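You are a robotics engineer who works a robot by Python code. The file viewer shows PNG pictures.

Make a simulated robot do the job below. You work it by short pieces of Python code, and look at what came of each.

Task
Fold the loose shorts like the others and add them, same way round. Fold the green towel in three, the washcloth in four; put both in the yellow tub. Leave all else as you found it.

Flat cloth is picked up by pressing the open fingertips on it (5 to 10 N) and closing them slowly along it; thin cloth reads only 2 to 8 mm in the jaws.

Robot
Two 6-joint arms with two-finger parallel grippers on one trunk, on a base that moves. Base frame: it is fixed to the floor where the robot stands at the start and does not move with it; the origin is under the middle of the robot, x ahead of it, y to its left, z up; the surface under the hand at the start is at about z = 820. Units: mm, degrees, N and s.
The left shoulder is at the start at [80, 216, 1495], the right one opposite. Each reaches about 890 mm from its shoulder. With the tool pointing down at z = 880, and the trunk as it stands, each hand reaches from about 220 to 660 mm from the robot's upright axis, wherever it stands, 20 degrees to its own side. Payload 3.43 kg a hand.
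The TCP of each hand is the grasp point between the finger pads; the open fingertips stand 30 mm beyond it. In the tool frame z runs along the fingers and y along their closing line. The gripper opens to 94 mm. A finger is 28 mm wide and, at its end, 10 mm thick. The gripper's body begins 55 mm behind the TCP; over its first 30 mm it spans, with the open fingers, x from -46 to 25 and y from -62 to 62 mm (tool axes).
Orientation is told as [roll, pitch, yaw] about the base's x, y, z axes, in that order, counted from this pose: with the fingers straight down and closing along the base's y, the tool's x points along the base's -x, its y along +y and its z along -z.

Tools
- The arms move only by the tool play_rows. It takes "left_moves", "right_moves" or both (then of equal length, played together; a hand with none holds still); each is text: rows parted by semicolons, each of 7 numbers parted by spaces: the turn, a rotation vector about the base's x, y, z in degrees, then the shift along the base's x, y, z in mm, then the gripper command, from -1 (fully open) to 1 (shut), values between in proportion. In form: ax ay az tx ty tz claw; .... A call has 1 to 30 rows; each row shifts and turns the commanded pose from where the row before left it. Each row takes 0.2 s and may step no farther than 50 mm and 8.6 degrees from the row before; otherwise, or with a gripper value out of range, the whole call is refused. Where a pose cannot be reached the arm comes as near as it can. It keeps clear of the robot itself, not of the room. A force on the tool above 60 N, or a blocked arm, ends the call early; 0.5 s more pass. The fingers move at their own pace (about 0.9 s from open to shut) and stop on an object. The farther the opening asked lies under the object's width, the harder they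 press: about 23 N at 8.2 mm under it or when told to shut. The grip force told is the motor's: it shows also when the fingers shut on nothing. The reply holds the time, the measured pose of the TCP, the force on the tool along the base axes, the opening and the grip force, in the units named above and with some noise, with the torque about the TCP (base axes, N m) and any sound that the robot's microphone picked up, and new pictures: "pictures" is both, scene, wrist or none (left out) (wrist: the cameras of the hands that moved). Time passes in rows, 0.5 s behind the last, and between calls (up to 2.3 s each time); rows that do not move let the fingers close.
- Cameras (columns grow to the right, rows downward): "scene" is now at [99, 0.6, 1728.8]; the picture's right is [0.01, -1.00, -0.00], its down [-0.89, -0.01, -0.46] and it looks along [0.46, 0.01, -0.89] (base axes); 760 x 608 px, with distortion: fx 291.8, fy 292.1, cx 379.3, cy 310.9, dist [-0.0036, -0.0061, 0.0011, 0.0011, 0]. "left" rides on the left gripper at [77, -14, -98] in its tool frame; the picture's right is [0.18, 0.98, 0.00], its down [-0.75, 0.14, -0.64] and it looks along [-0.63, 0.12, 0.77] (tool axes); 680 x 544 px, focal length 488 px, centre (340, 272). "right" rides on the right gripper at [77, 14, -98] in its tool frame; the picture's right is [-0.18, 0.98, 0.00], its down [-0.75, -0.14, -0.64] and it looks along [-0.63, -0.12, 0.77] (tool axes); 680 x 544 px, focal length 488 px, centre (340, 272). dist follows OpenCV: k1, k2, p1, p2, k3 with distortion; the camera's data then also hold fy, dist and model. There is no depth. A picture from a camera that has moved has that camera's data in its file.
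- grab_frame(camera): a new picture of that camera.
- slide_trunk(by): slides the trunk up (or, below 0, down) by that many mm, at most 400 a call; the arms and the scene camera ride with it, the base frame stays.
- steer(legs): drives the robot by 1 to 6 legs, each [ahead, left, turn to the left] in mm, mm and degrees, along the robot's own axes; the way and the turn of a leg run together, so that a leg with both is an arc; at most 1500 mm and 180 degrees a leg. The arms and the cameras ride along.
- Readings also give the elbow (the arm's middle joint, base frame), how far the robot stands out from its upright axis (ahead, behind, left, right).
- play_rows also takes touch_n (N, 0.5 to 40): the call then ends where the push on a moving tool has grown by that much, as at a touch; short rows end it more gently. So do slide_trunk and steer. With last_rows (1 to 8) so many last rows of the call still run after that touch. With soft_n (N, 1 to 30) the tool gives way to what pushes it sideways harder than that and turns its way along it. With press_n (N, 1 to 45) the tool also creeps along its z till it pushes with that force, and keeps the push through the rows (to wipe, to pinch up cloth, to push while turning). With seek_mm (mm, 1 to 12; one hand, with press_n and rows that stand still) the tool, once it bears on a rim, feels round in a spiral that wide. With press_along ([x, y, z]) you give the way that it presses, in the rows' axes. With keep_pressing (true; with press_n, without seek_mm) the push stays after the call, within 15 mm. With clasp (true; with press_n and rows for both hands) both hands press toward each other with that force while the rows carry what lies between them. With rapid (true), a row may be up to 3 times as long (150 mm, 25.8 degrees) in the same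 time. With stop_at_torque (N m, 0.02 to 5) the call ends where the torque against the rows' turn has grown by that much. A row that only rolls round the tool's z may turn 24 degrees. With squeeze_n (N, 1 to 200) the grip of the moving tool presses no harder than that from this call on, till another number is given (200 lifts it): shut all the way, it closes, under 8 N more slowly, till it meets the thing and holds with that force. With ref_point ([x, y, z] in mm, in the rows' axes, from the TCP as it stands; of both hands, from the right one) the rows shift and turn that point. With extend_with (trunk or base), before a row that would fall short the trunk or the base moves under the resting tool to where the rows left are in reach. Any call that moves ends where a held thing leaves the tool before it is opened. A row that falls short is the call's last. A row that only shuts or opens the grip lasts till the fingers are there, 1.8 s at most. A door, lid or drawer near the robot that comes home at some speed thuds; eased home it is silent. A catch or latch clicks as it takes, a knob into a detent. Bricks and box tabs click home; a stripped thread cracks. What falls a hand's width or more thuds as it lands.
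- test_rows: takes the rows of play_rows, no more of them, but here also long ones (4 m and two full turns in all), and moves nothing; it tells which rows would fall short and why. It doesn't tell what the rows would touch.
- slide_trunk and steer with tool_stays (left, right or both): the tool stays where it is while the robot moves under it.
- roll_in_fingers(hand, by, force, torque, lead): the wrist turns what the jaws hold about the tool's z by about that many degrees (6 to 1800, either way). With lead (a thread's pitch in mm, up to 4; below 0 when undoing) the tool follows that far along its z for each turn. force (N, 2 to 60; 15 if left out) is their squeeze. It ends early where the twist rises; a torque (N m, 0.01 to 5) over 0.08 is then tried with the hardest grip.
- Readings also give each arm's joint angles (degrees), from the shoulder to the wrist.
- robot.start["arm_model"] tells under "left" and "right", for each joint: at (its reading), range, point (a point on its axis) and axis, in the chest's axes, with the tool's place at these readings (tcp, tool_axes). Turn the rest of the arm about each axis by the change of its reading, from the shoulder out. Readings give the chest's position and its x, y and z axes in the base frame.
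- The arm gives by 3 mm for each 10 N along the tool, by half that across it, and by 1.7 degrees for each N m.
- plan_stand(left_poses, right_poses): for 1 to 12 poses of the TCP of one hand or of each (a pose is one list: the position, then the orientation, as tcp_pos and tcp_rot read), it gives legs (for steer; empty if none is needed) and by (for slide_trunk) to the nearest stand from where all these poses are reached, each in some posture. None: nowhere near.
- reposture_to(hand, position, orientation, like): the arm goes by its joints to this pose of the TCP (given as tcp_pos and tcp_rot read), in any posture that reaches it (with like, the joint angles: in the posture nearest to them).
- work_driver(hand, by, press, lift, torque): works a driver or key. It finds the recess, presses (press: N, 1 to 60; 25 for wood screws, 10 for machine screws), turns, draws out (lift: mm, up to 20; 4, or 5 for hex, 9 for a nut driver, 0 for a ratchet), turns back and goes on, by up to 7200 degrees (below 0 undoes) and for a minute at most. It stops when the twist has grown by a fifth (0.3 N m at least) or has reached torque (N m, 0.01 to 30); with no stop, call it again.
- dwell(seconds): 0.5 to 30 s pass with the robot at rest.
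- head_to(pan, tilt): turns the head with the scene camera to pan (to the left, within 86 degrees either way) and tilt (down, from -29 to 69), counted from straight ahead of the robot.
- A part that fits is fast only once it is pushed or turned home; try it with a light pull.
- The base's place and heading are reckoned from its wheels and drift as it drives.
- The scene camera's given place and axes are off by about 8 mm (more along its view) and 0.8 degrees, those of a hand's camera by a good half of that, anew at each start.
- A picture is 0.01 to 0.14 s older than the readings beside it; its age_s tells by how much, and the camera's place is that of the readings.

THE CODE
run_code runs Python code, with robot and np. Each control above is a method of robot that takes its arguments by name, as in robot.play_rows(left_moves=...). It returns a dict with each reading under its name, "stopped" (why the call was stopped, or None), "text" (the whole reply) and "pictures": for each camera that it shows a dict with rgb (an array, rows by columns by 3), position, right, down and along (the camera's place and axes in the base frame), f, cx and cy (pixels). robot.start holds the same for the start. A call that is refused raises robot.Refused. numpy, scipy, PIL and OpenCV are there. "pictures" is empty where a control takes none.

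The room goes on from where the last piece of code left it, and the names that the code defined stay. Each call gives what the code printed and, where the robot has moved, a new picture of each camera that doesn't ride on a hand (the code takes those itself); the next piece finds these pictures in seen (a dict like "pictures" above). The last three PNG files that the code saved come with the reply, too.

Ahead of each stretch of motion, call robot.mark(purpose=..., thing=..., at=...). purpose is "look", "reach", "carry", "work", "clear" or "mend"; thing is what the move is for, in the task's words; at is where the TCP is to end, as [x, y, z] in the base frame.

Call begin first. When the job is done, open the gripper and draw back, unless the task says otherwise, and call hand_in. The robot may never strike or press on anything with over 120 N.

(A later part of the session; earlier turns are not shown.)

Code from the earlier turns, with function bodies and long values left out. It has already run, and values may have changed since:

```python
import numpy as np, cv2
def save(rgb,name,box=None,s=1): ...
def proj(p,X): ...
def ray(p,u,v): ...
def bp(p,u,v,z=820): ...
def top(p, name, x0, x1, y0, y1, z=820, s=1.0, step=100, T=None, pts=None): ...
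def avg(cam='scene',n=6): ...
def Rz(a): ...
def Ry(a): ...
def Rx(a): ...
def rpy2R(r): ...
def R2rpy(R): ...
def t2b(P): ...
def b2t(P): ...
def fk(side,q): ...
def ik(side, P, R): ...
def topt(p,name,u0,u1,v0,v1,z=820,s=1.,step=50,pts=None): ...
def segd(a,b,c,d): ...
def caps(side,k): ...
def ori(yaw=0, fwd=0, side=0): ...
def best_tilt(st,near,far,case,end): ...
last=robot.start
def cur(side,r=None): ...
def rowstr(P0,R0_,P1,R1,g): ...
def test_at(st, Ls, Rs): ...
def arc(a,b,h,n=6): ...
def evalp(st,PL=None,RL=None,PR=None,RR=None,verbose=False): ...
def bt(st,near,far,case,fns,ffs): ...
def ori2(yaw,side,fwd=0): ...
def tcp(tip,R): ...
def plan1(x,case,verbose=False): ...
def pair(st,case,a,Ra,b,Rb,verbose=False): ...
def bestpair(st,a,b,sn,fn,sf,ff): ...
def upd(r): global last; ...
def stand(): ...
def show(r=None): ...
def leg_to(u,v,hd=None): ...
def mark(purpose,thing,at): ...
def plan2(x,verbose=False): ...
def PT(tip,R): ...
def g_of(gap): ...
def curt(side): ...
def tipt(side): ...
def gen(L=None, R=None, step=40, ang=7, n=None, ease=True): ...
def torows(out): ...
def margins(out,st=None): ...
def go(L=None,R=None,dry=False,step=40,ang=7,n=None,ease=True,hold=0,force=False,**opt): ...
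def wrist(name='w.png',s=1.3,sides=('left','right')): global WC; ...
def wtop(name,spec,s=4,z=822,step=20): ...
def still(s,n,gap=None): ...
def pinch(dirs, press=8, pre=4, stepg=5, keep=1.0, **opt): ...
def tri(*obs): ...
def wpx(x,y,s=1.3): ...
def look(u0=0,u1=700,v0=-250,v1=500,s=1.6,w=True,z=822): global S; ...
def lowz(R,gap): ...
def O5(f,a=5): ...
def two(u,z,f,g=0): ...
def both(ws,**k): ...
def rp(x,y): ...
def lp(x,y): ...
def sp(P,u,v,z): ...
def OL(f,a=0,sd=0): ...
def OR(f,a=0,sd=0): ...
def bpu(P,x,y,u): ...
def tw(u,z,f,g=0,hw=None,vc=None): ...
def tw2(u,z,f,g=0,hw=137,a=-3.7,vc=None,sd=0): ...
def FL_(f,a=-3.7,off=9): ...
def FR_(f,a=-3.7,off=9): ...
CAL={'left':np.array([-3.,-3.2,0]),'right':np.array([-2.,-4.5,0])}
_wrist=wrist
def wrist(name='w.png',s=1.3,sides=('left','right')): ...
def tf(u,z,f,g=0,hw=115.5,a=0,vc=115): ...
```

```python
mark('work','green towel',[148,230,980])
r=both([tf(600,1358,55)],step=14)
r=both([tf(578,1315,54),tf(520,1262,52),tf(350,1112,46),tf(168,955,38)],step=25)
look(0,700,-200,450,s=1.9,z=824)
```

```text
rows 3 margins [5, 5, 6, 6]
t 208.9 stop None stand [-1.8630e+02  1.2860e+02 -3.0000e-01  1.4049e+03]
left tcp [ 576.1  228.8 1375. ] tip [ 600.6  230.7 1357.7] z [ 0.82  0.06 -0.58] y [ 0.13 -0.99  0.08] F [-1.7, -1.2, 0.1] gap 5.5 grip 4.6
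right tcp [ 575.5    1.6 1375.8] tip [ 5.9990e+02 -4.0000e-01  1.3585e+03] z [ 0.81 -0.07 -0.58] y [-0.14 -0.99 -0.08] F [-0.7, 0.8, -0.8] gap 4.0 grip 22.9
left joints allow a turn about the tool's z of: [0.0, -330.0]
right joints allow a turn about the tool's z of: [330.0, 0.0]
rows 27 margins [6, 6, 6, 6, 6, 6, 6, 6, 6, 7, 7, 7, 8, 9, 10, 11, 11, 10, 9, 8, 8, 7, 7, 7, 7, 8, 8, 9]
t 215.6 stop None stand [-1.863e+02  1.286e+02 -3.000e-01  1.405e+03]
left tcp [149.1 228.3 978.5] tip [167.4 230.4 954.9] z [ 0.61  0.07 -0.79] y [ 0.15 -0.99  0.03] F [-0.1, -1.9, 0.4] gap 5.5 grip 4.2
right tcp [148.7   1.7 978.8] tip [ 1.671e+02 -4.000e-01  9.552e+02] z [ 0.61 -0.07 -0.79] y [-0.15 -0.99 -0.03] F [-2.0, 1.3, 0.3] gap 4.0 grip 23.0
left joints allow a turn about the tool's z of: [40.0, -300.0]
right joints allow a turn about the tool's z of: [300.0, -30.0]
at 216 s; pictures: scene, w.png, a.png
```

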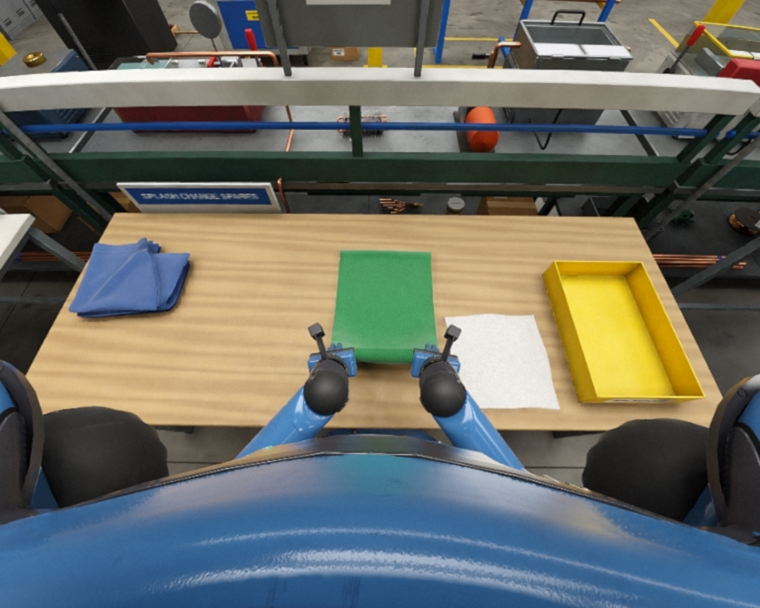

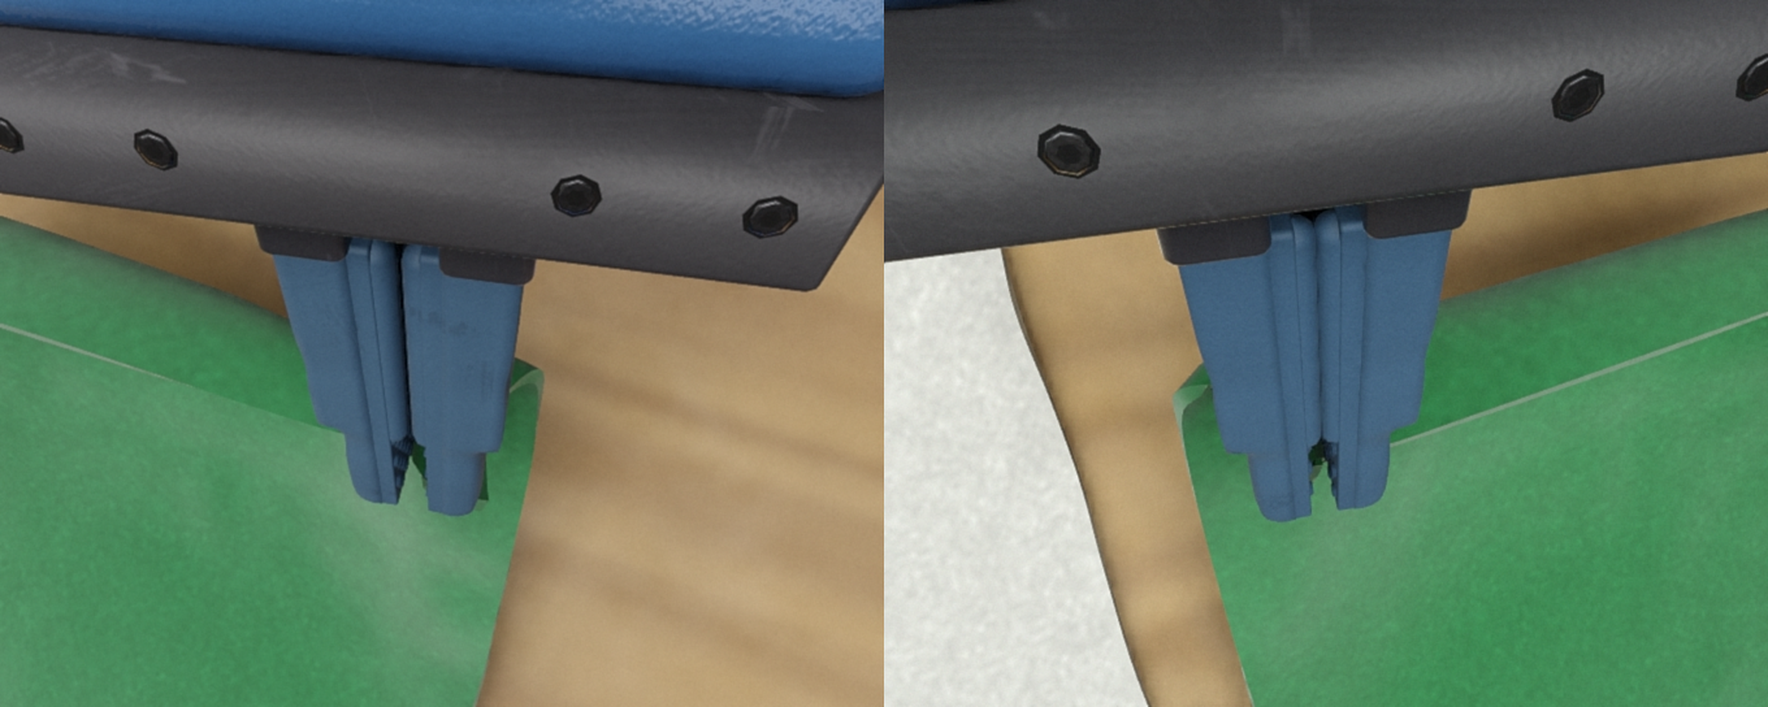

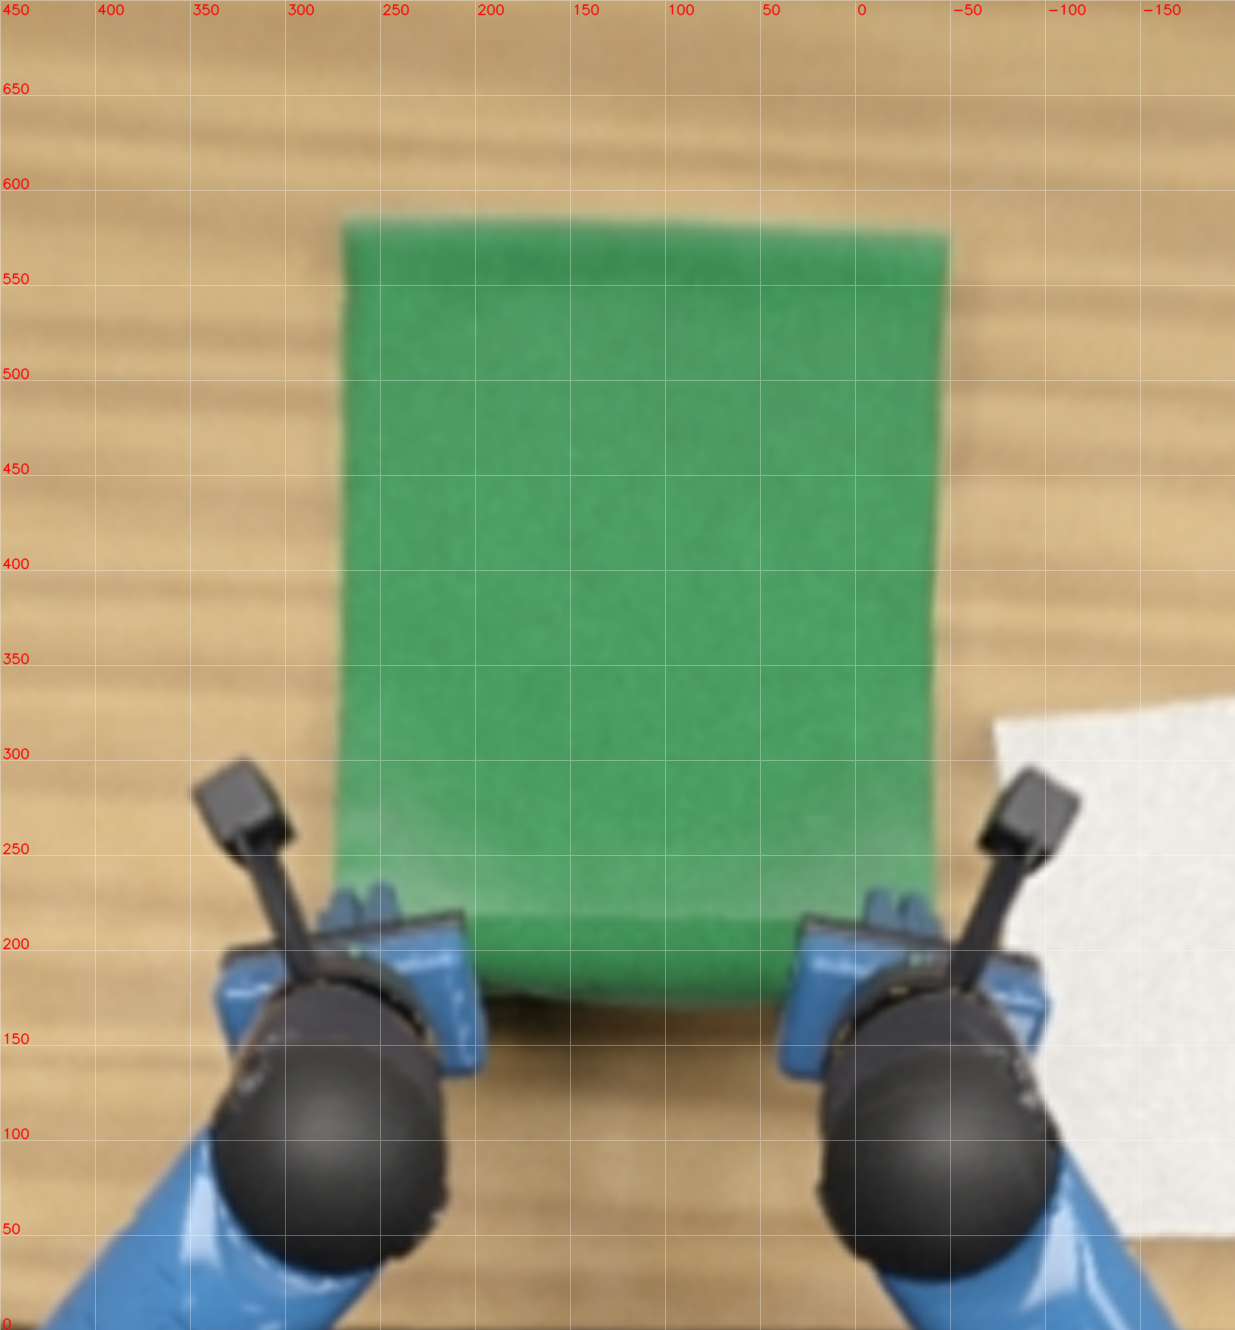

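```python
S=avg('scene',10); save(S['rgb'],'b.png',(325,238,445,285),13)
im=S['rgb'].astype(float)
for x in (345,365,385,405,425): print(x,[int(im[y,x-2:x+3,1].mean()) for y in range(246,270)],[int(im[y,x-2:x+3,0].mean()) for y in range(246,256)])
```

```text
345 [174, 170, 170, 174, 164, 156, 151, 148, 146, 147, 147, 148, 151, 152, 154, 154, 153, 153, 155, 154, 152, 154, 154, 156] [204, 199, 192, 176, 138, 104, 84, 73, 68, 67]
365 [177, 175, 176, 179, 165, 154, 151, 145, 141, 140, 140, 143, 147, 151, 155, 156, 155, 154, 154, 154, 154, 156, 156, 156] [207, 204, 198, 182, 137, 98, 80, 67, 62, 61]
385 [178, 178, 180, 182, 172, 156, 149, 146, 142, 141, 142, 145, 148, 151, 151, 152, 152, 152, 151, 152, 154, 154, 155, 154] [208, 208, 204, 192, 155, 109, 83, 71, 63, 62]
405 [172, 175, 178, 182, 184, 169, 158, 153, 149, 146, 145, 146, 147, 149, 150, 153, 154, 153, 153, 154, 154, 153, 153, 151] [202, 205, 206, 203, 186, 141, 103, 83, 72, 67]
425 [162, 167, 169, 172, 175, 176, 162, 158, 157, 154, 151, 149, 149, 149, 149, 151, 150, 152, 153, 153, 151, 152, 152, 152] [193, 197, 199, 199, 192, 171, 128, 100, 86, 78]
at 216 s; pictures: b.png
```

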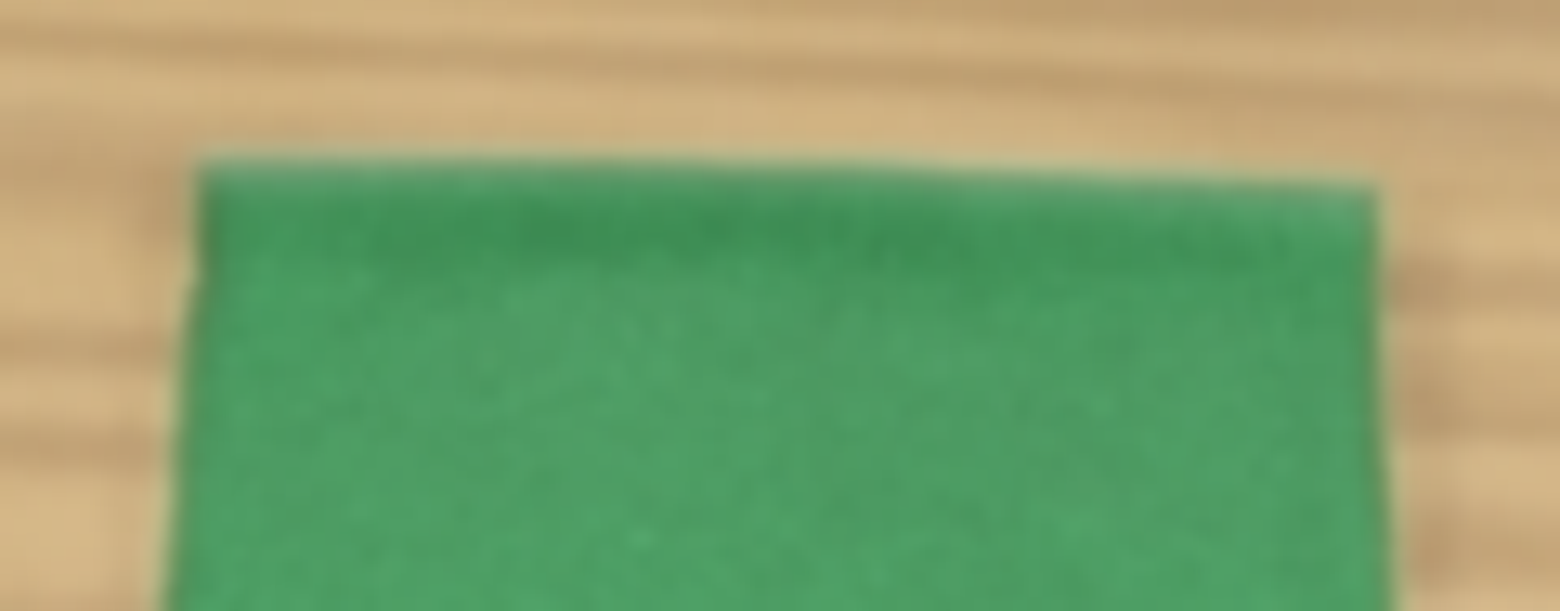

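```python
look(100,700,-100,330,2.0,824)
print(stand(), tipt('left'), tipt('right'))
```

```text
[-1.86306901e+02  1.28584230e+02 -3.31198905e-01  1.40500000e+03] [167.41589007 230.44675896 954.87555438] [ 1.67135669e+02 -4.38855870e-01  9.55210968e+02]
at 216 s; pictures: w.png, a.png
```

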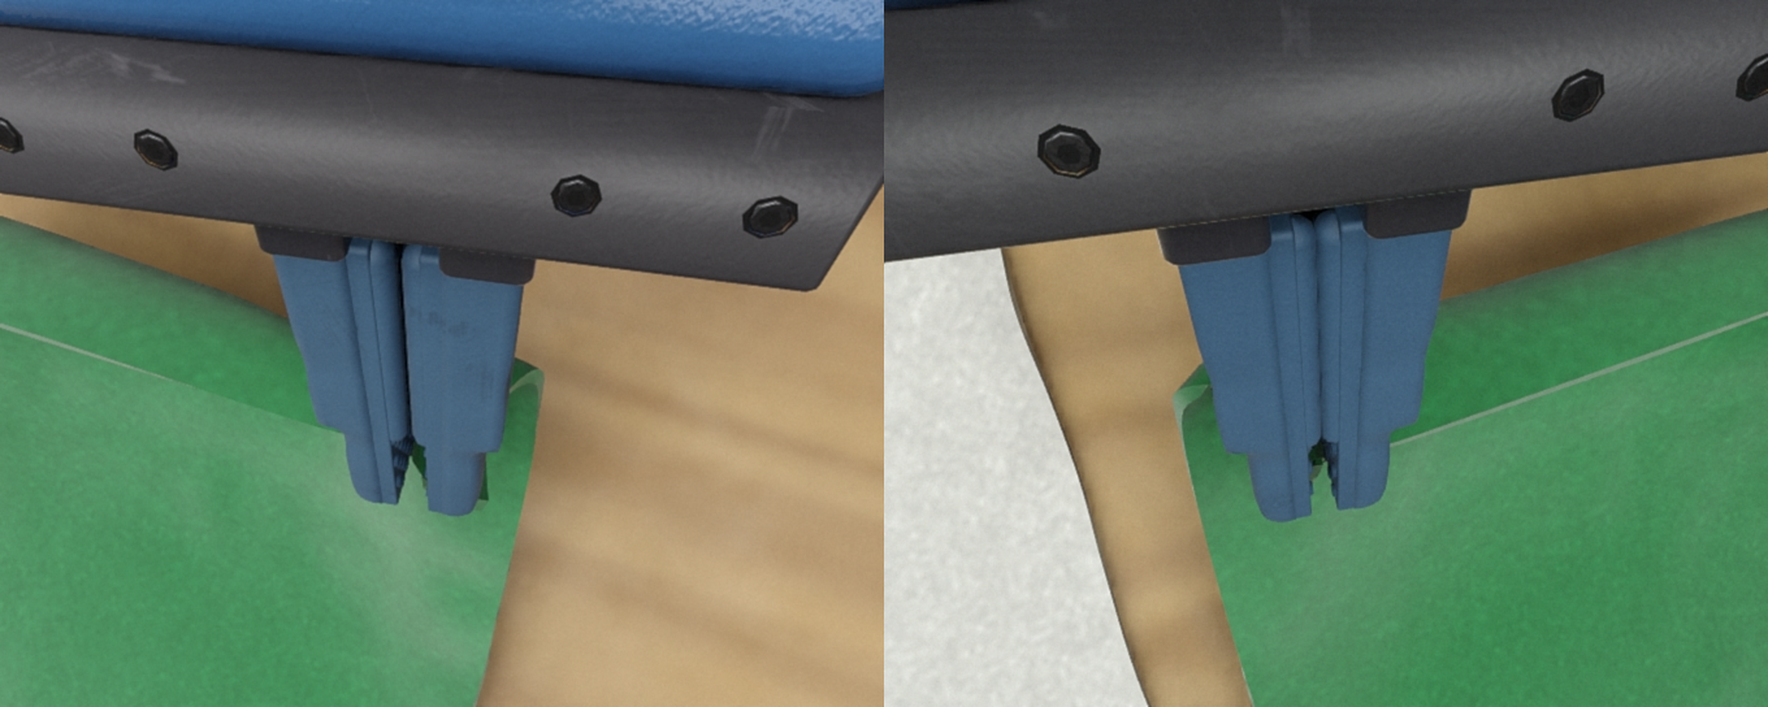

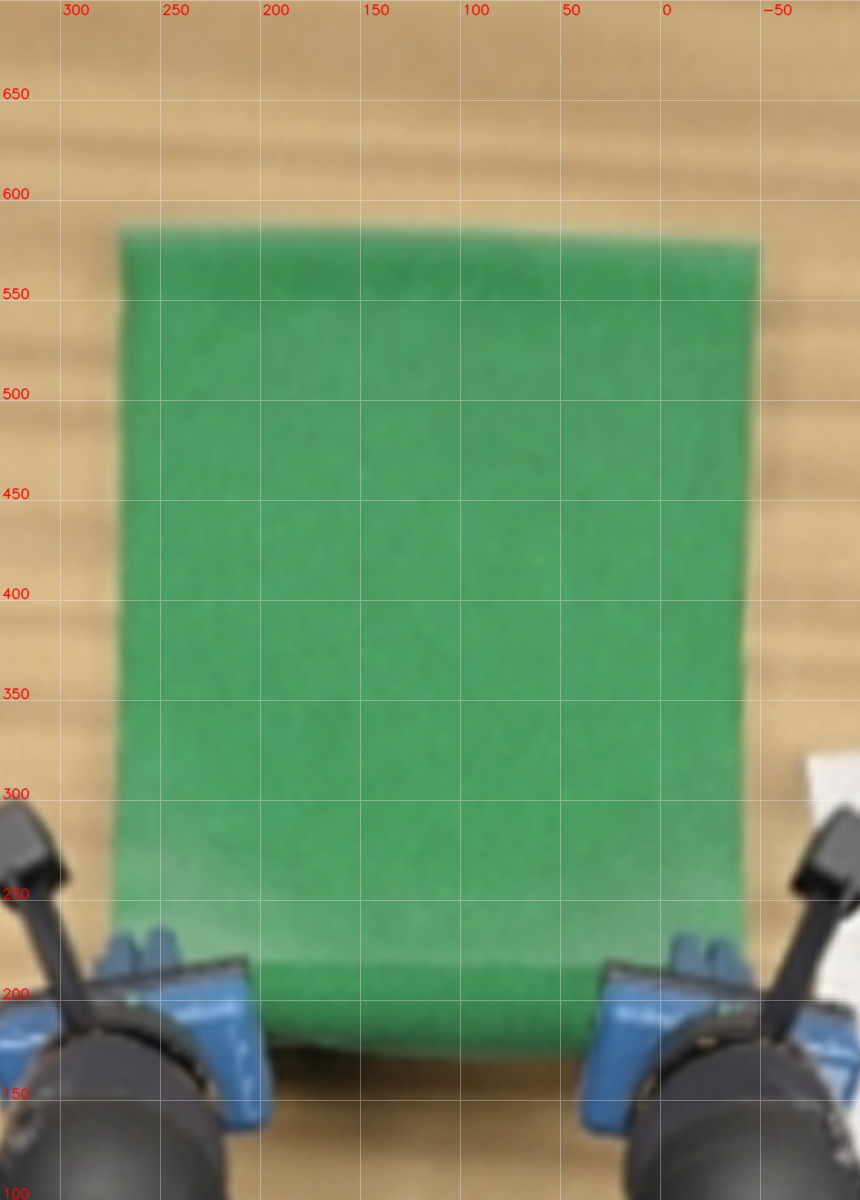

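```python
print(b2t(S['position']), b2t(WC['left']['position']), b2t(WC['right']['position']))
save(cv2.resize(S['rgb'][120:440,220:540],None,fx=4,fy=4,interpolation=cv2.INTER_CUBIC),'s.png')
```

```text
[ -83.89156792  128.21056733 1638.6       ] [ 143.44799464  248.73571168 1100.36061354] [ 146.08309084  -11.92963433 1101.60804326]
at 216 s; pictures: s.png
```

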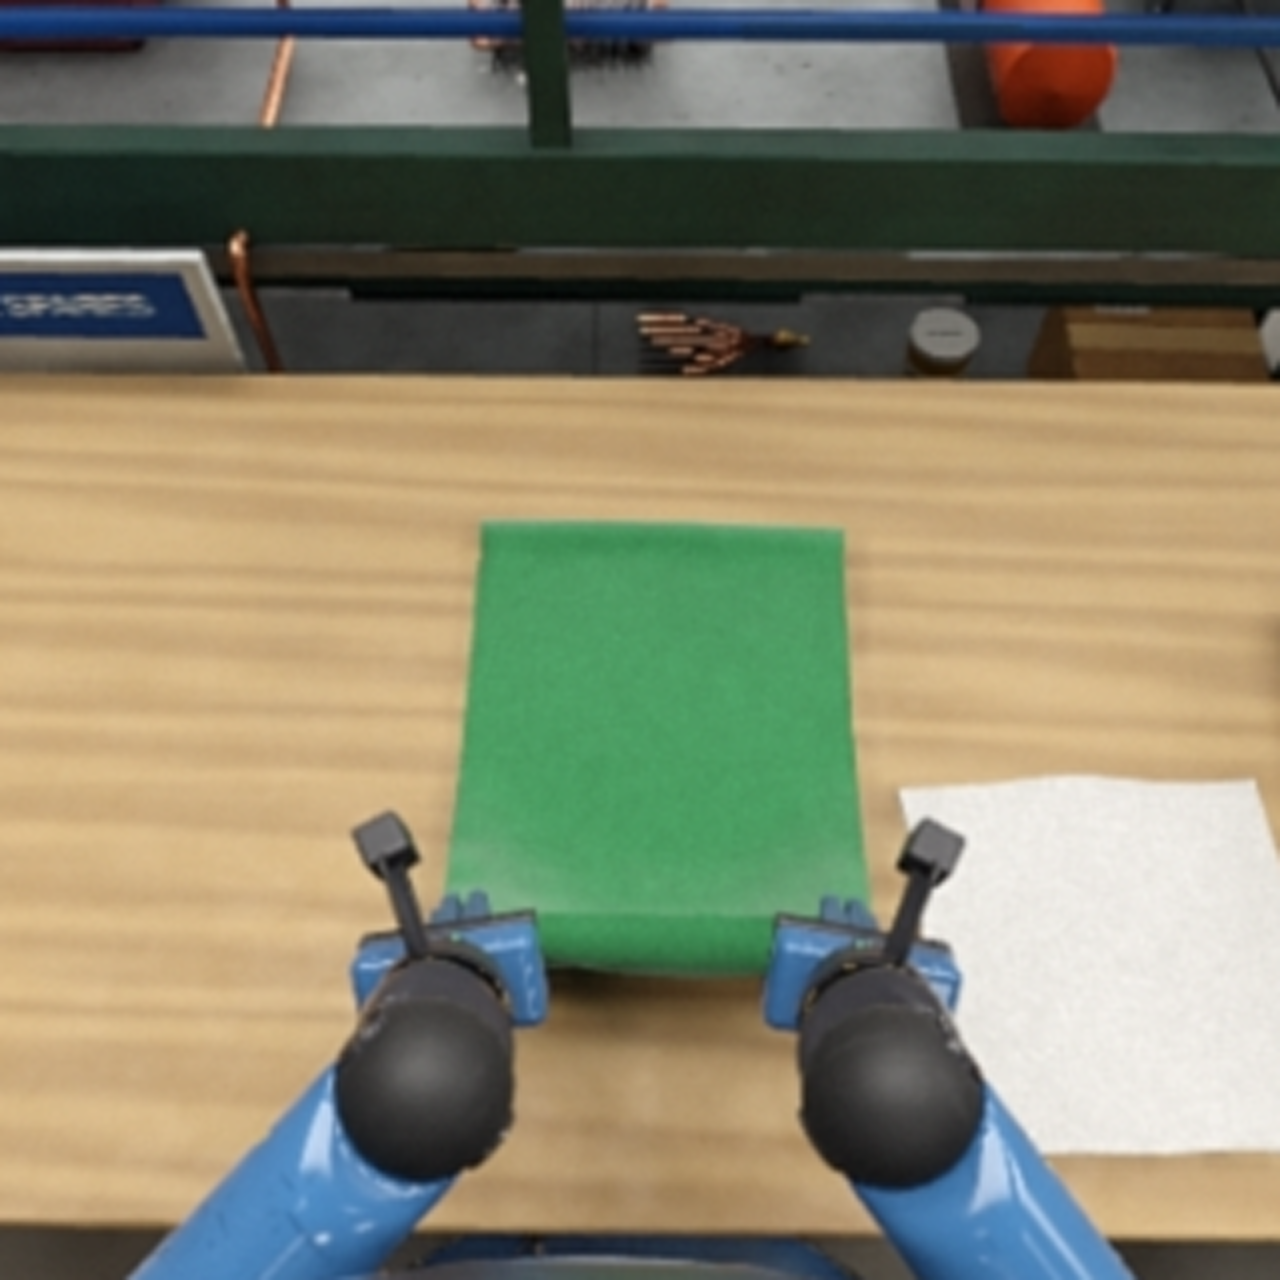

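```python
C=b2t(S['position'])
def cross_uz(px,py,uapp,zapp=824):
    p_,a,b=wpx(px,py); o=b2t(p_['position']); X=b2t(bp(p_,a,b,824)); d=X-o
    e=np.array([uapp-C[0],zapp-C[2]])
    t=np.linalg.solve(np.array([[d[0],-e[0]],[d[2],-e[1]]]),[C[0]-o[0],C[2]-o[2]])
    return (o+d*t[0]).round(1)
for px in [(0,325),(170,377),(340,430),(1400,441),(1580,380),(1767,315)]: print('edge',cross_uz(*px,218))
for px in [(0,218),(280,318),(1450,298),(1767,208)]: print('silh',cross_uz(*px,176))
for px,v in [((540,372),271),((520,520),271),((480,700),271),((1175,400),-43),((1200,540),-43),((1250,700),-43)]:
    p_,a,b=wpx(*px); o=b2t(p_['position']); X=b2t(bp(p_,a,b,824)); print(px,X.round(), (o+(X-o)*(v-o[1])/(X[1]-o[1])).round())
```

```text
edge [169.2 115.7 955.7]
edge [167.1 168.  961.5]
edge [165.6 212.1 965.3]
edge [172.6  23.5 946.4]
edge [172.7  74.6 946.1]
edge [172.1 131.8 948. ]
silh [142.9  79.1 927.8]
silh [147.1 169.8 914.6]
silh [141.7  52.8 931.4]
silh [143.8 164.6 925. ]
(540, 372) [138. 251. 824.] [   85.   271. -1881.]
(520, 520) [201. 261. 824.] [248. 271. 598.]
(480, 700) [279. 267. 824.] [309. 271. 763.]
(1175, 400) [146. -37. 824.] [146. -43. 756.]
(1200, 540) [206. -44. 824.] [204. -43. 835.]
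(1250, 700) [277. -44. 824.] [273. -43. 834.]
at 216 s; pictures: none, as the robot has not moved
```

```python
mark('work','green towel',[335,115,885])
r=both([tf(235,948,34),tf(295,903,29),tf(335,862,26)],step=22)
look(100,700,-100,330,2.0,824)
```

```text
rows 11 margins [9, 10, 11, 11, 11, 11, 11, 11, 11, 11, 11, 11]
t 218.6 stop None stand [-1.863e+02  1.286e+02 -3.000e-01  1.405e+03]
left tcp [321.8 229.  889.6] tip [334.8 231.  862.6] z [ 0.43  0.07 -0.9 ] y [ 0.16 -0.99  0.  ] F [-2.3, -1.4, -0.1] gap 5.5 grip 3.9
right tcp [321.8   1.8 888.4] tip [ 3.348e+02 -1.000e-01  8.614e+02] z [ 0.43 -0.07 -0.9 ] y [-0.16 -0.99 -0.  ] F [-0.2, 0.8, 0.8] gap 4.0 grip 22.8
left joints allow a turn about the tool's z of: [20.0, -320.0]
right joints allow a turn about the tool's z of: [320.0, -10.0]
at 219 s; pictures: scene, w.png, a.png
```

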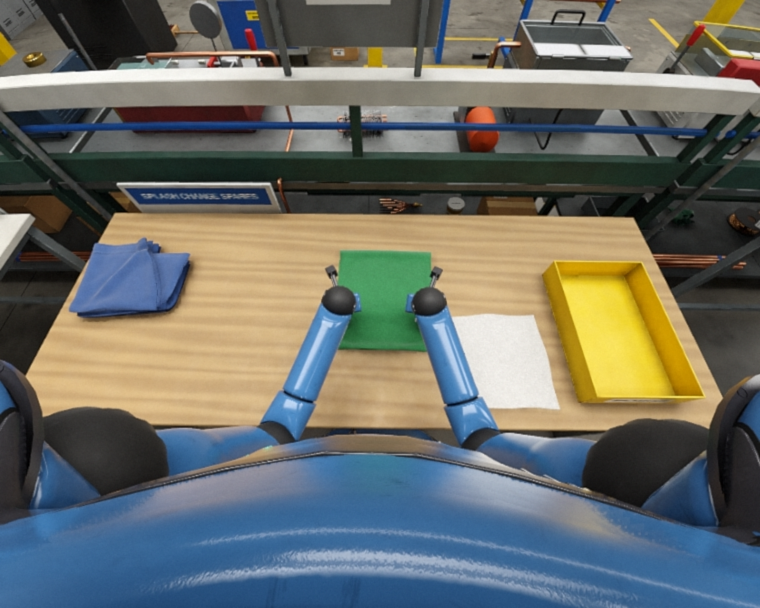

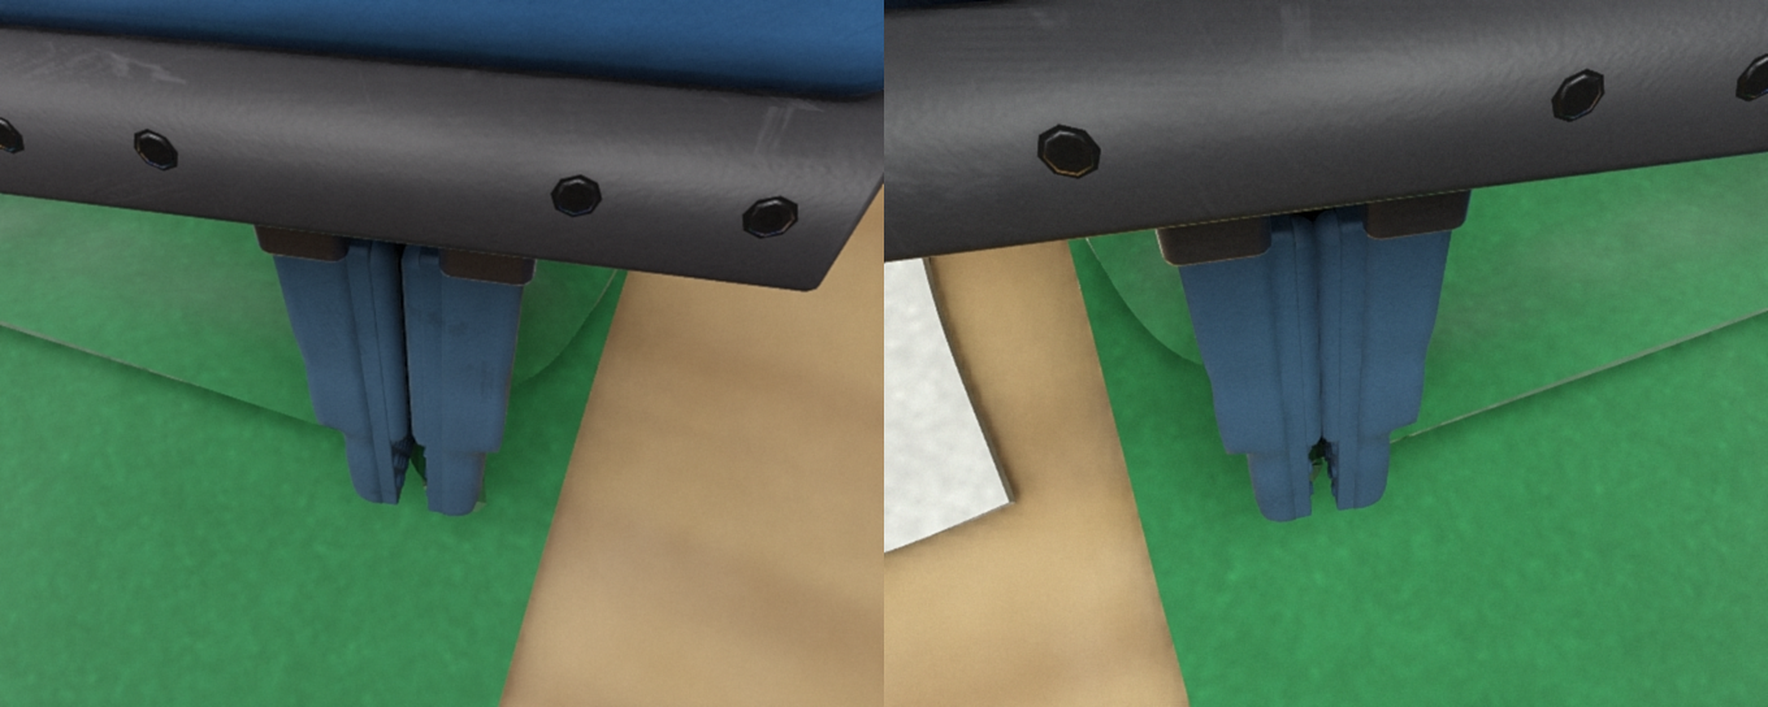

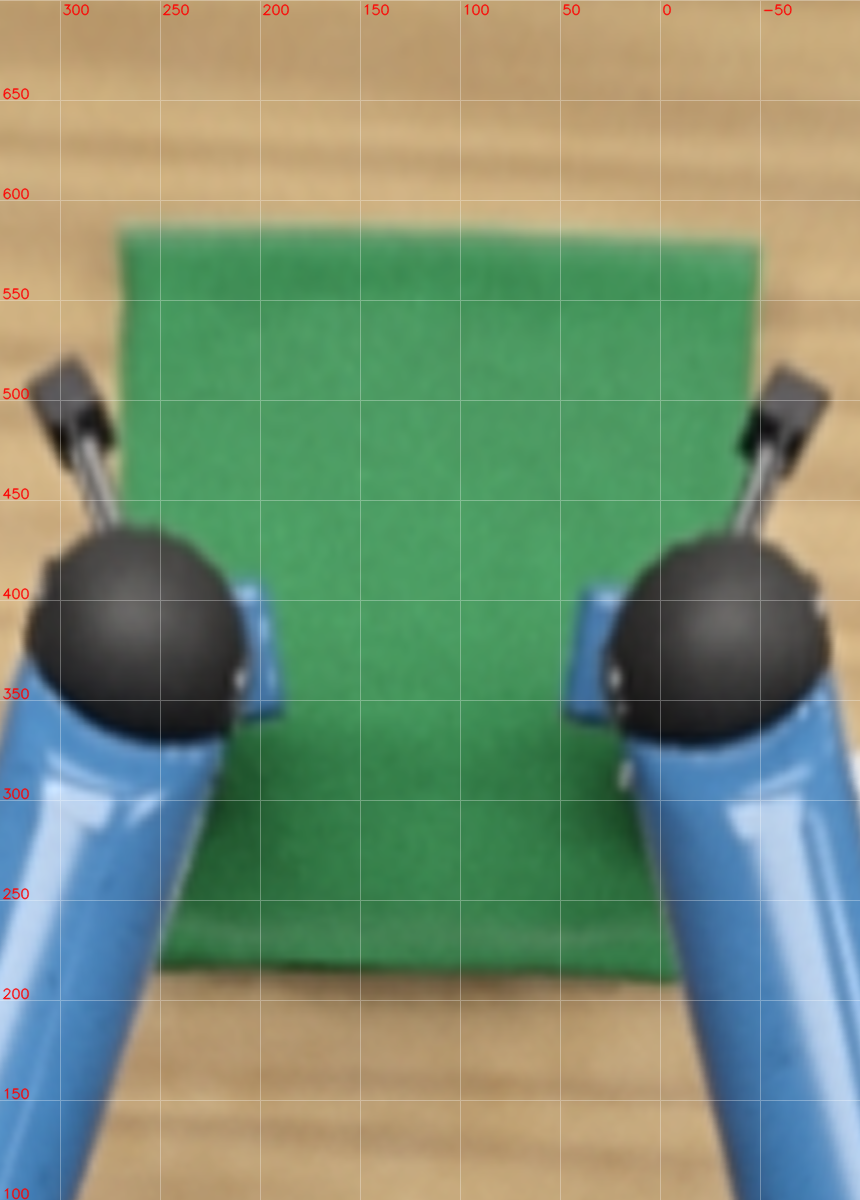

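```python
mark('work','green towel',[378,114,866])
r=both([tf(362,866,26,a=-0.8,vc=114.5),tf(375,860,26,hw=113,a=-1.2,vc=114),tf(379,841,26,hw=99,a=-1.2,vc=114)],step=12)
look(100,700,-100,330,2.0,824)
```

```text
rows 7 margins [11, 11, 11, 11, 11, 9, 7, 6]
t 220.5 stop None stand [-1.8630e+02  1.2860e+02 -3.0000e-01  1.4051e+03]
left tcp [367.7 210.6 867.9] tip [380.7 212.7 841. ] z [ 0.43  0.07 -0.9 ] y [ 0.14 -0.99 -0.01] F [0.0, 0.4, 2.2] gap 5.5 grip 4.1
right tcp [364.3  17.3 870.5] tip [377.3  15.1 843.6] z [ 0.43 -0.07 -0.9 ] y [-0.18 -0.98 -0.  ] F [-0.5, 0.9, 3.6] gap 4.0 grip 23.1
left joints allow a turn about the tool's z of: [20.0, -320.0]
right joints allow a turn about the tool's z of: [320.0, -20.0]
at 221 s; pictures: scene, w.png, a.png
```

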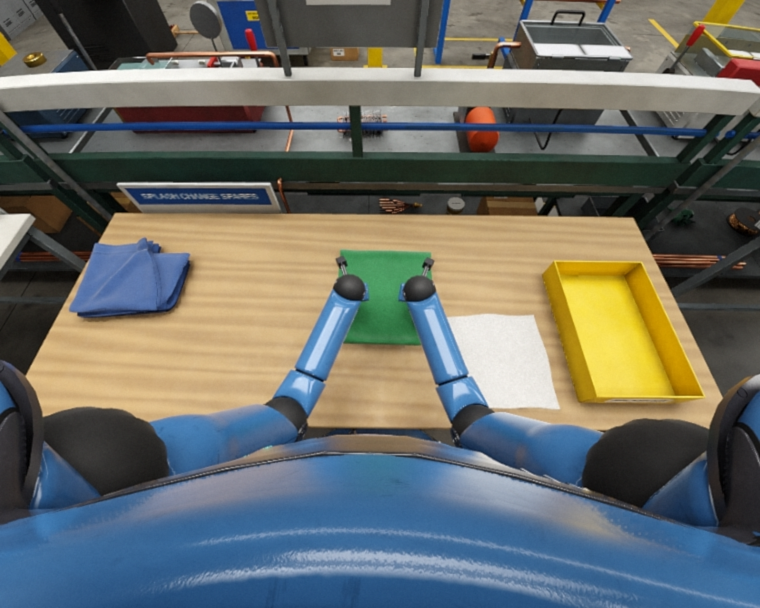

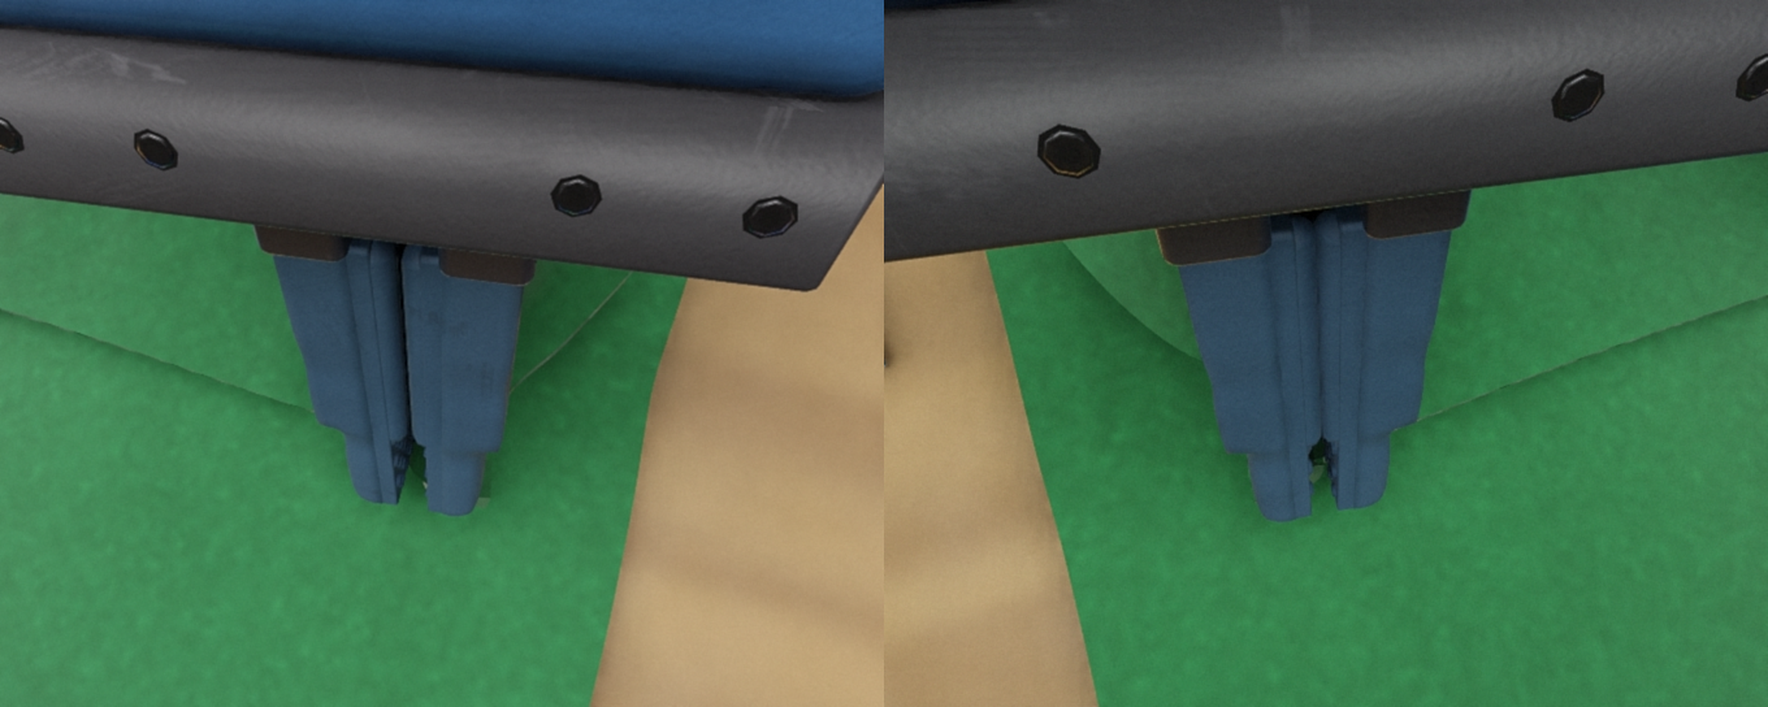

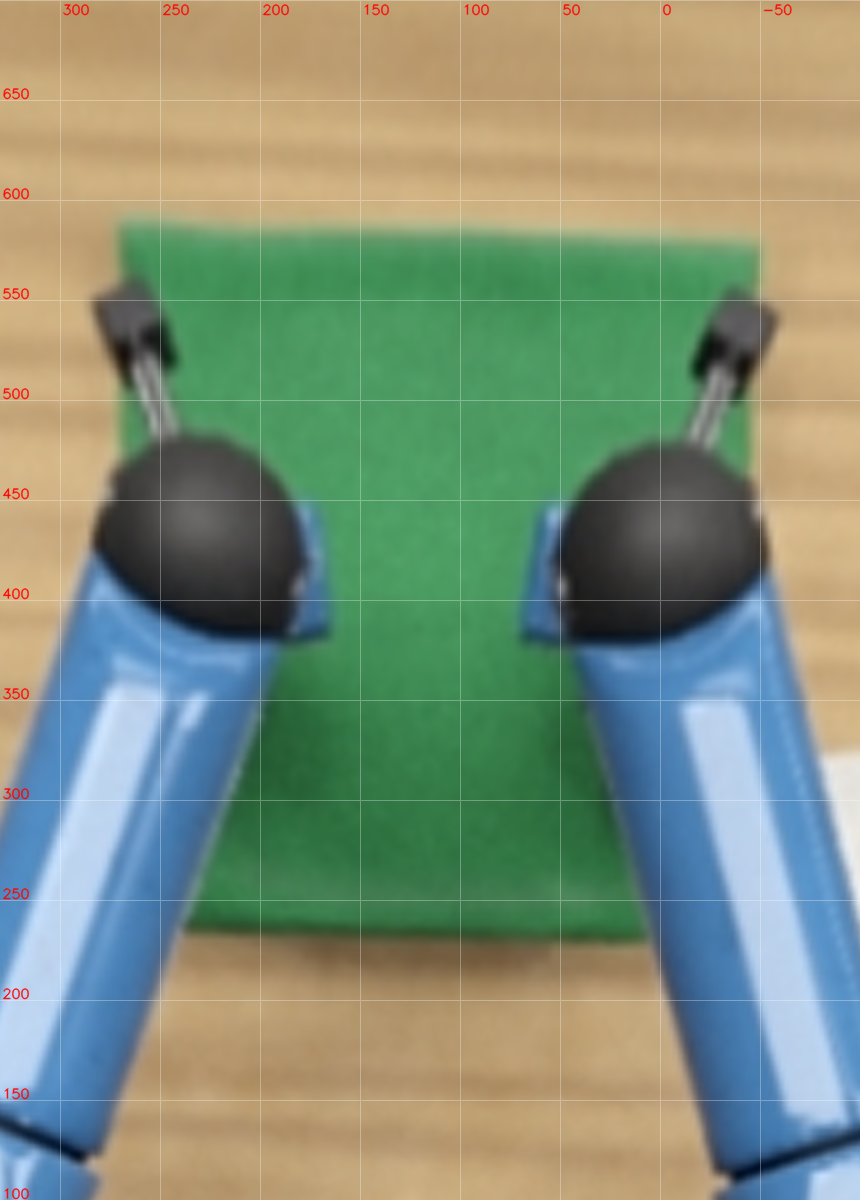

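```python
mark('work','green towel',[371,114,861])
r=both([tf(384,835,26,hw=115.5,a=-1.2,vc=114)],step=10)
mark('clear','green towel',[385,114,925])
r=both([tf(384,835,26,g=14,hw=119,a=-1.2,vc=114),tf(384,835,26,g=30,hw=127,a=-1.2,vc=114),tf(384,837,26,g=44,hw=134,a=-1.2,vc=114),tf(386,850,26,g=48,hw=136,a=-1.2,vc=114)],n=8,ease=False)
r=both([tf(390,875,27,g=48,hw=138,a=-1.2,vc=114),tf(410,915,30,g=48,hw=142,a=-1.2,vc=114)],step=25)
look(100,700,-100,330,2.0,824)
```

```text
rows 3 margins [5, 7, 9, 11]
t 222.3 stop None stand [-1.863e+02  1.286e+02 -3.000e-01  1.405e+03]
left tcp [373.8 226.4 864.9] tip [386.8 227.8 837.9] z [ 0.43  0.05 -0.9 ] y [ 0.13 -0.99  0.01] F [-3.2, -5.8, 6.5] gap 4.0 grip 22.9
right tcp [368.5   1.8 860.9] tip [ 3.813e+02 -5.000e-01  8.338e+02] z [ 0.43 -0.08 -0.9 ] y [-0.17 -0.98  0.  ] F [-0.1, 4.0, 1.9] gap 4.0 grip 22.7
left joints allow a turn about the tool's z of: [20.0, -320.0]
right joints allow a turn about the tool's z of: [320.0, -10.0]
rows 8 margins [11, 11, 12, 14, 15, 16, 16, 15, 15]
t 224.4 stop None stand [-1.8630e+02  1.2860e+02 -3.0000e-01  1.4049e+03]
left tcp [375.6 250.2 873.3] tip [388.7 252.1 846.4] z [ 0.44  0.06 -0.9 ] y [ 0.13 -0.99 -0.  ] F [-0.8, -0.9, -3.7] gap 48.3 grip 0.0
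right tcp [370.3 -21.2 875.6] tip [383.2 -23.6 848.6] z [ 0.43 -0.08 -0.9 ] y [-0.18 -0.98  0.  ] F [-0.2, -0.3, 0.0] gap 48.3 grip 0.0
left joints allow a turn about the tool's z of: [10.0, -320.0]
right joints allow a turn about the tool's z of: [330.0, -10.0]
rows 4 margins [15, 14, 14, 13, 13]
t 225.7 stop None stand [-1.8630e+02  1.2860e+02 -3.0000e-01  1.4049e+03]
left tcp [398.8 253.7 941.2] tip [413.5 255.6 915.1] z [ 0.49  0.06 -0.87] y [ 0.14 -0.99  0.01] F [-0.1, -0.4, -2.3] gap 48.3 grip 0.0
right tcp [392.5 -25.  940.8] tip [407.3 -27.3 914.8] z [ 0.49 -0.08 -0.87] y [-0.18 -0.98 -0.01] F [-0.9, 0.5, -0.2] gap 48.3 grip 0.0
left joints allow a turn about the tool's z of: [10.0, -330.0]
right joints allow a turn about the tool's z of: [330.0, -10.0]
at 226 s; pictures: scene, w.png, a.png
```

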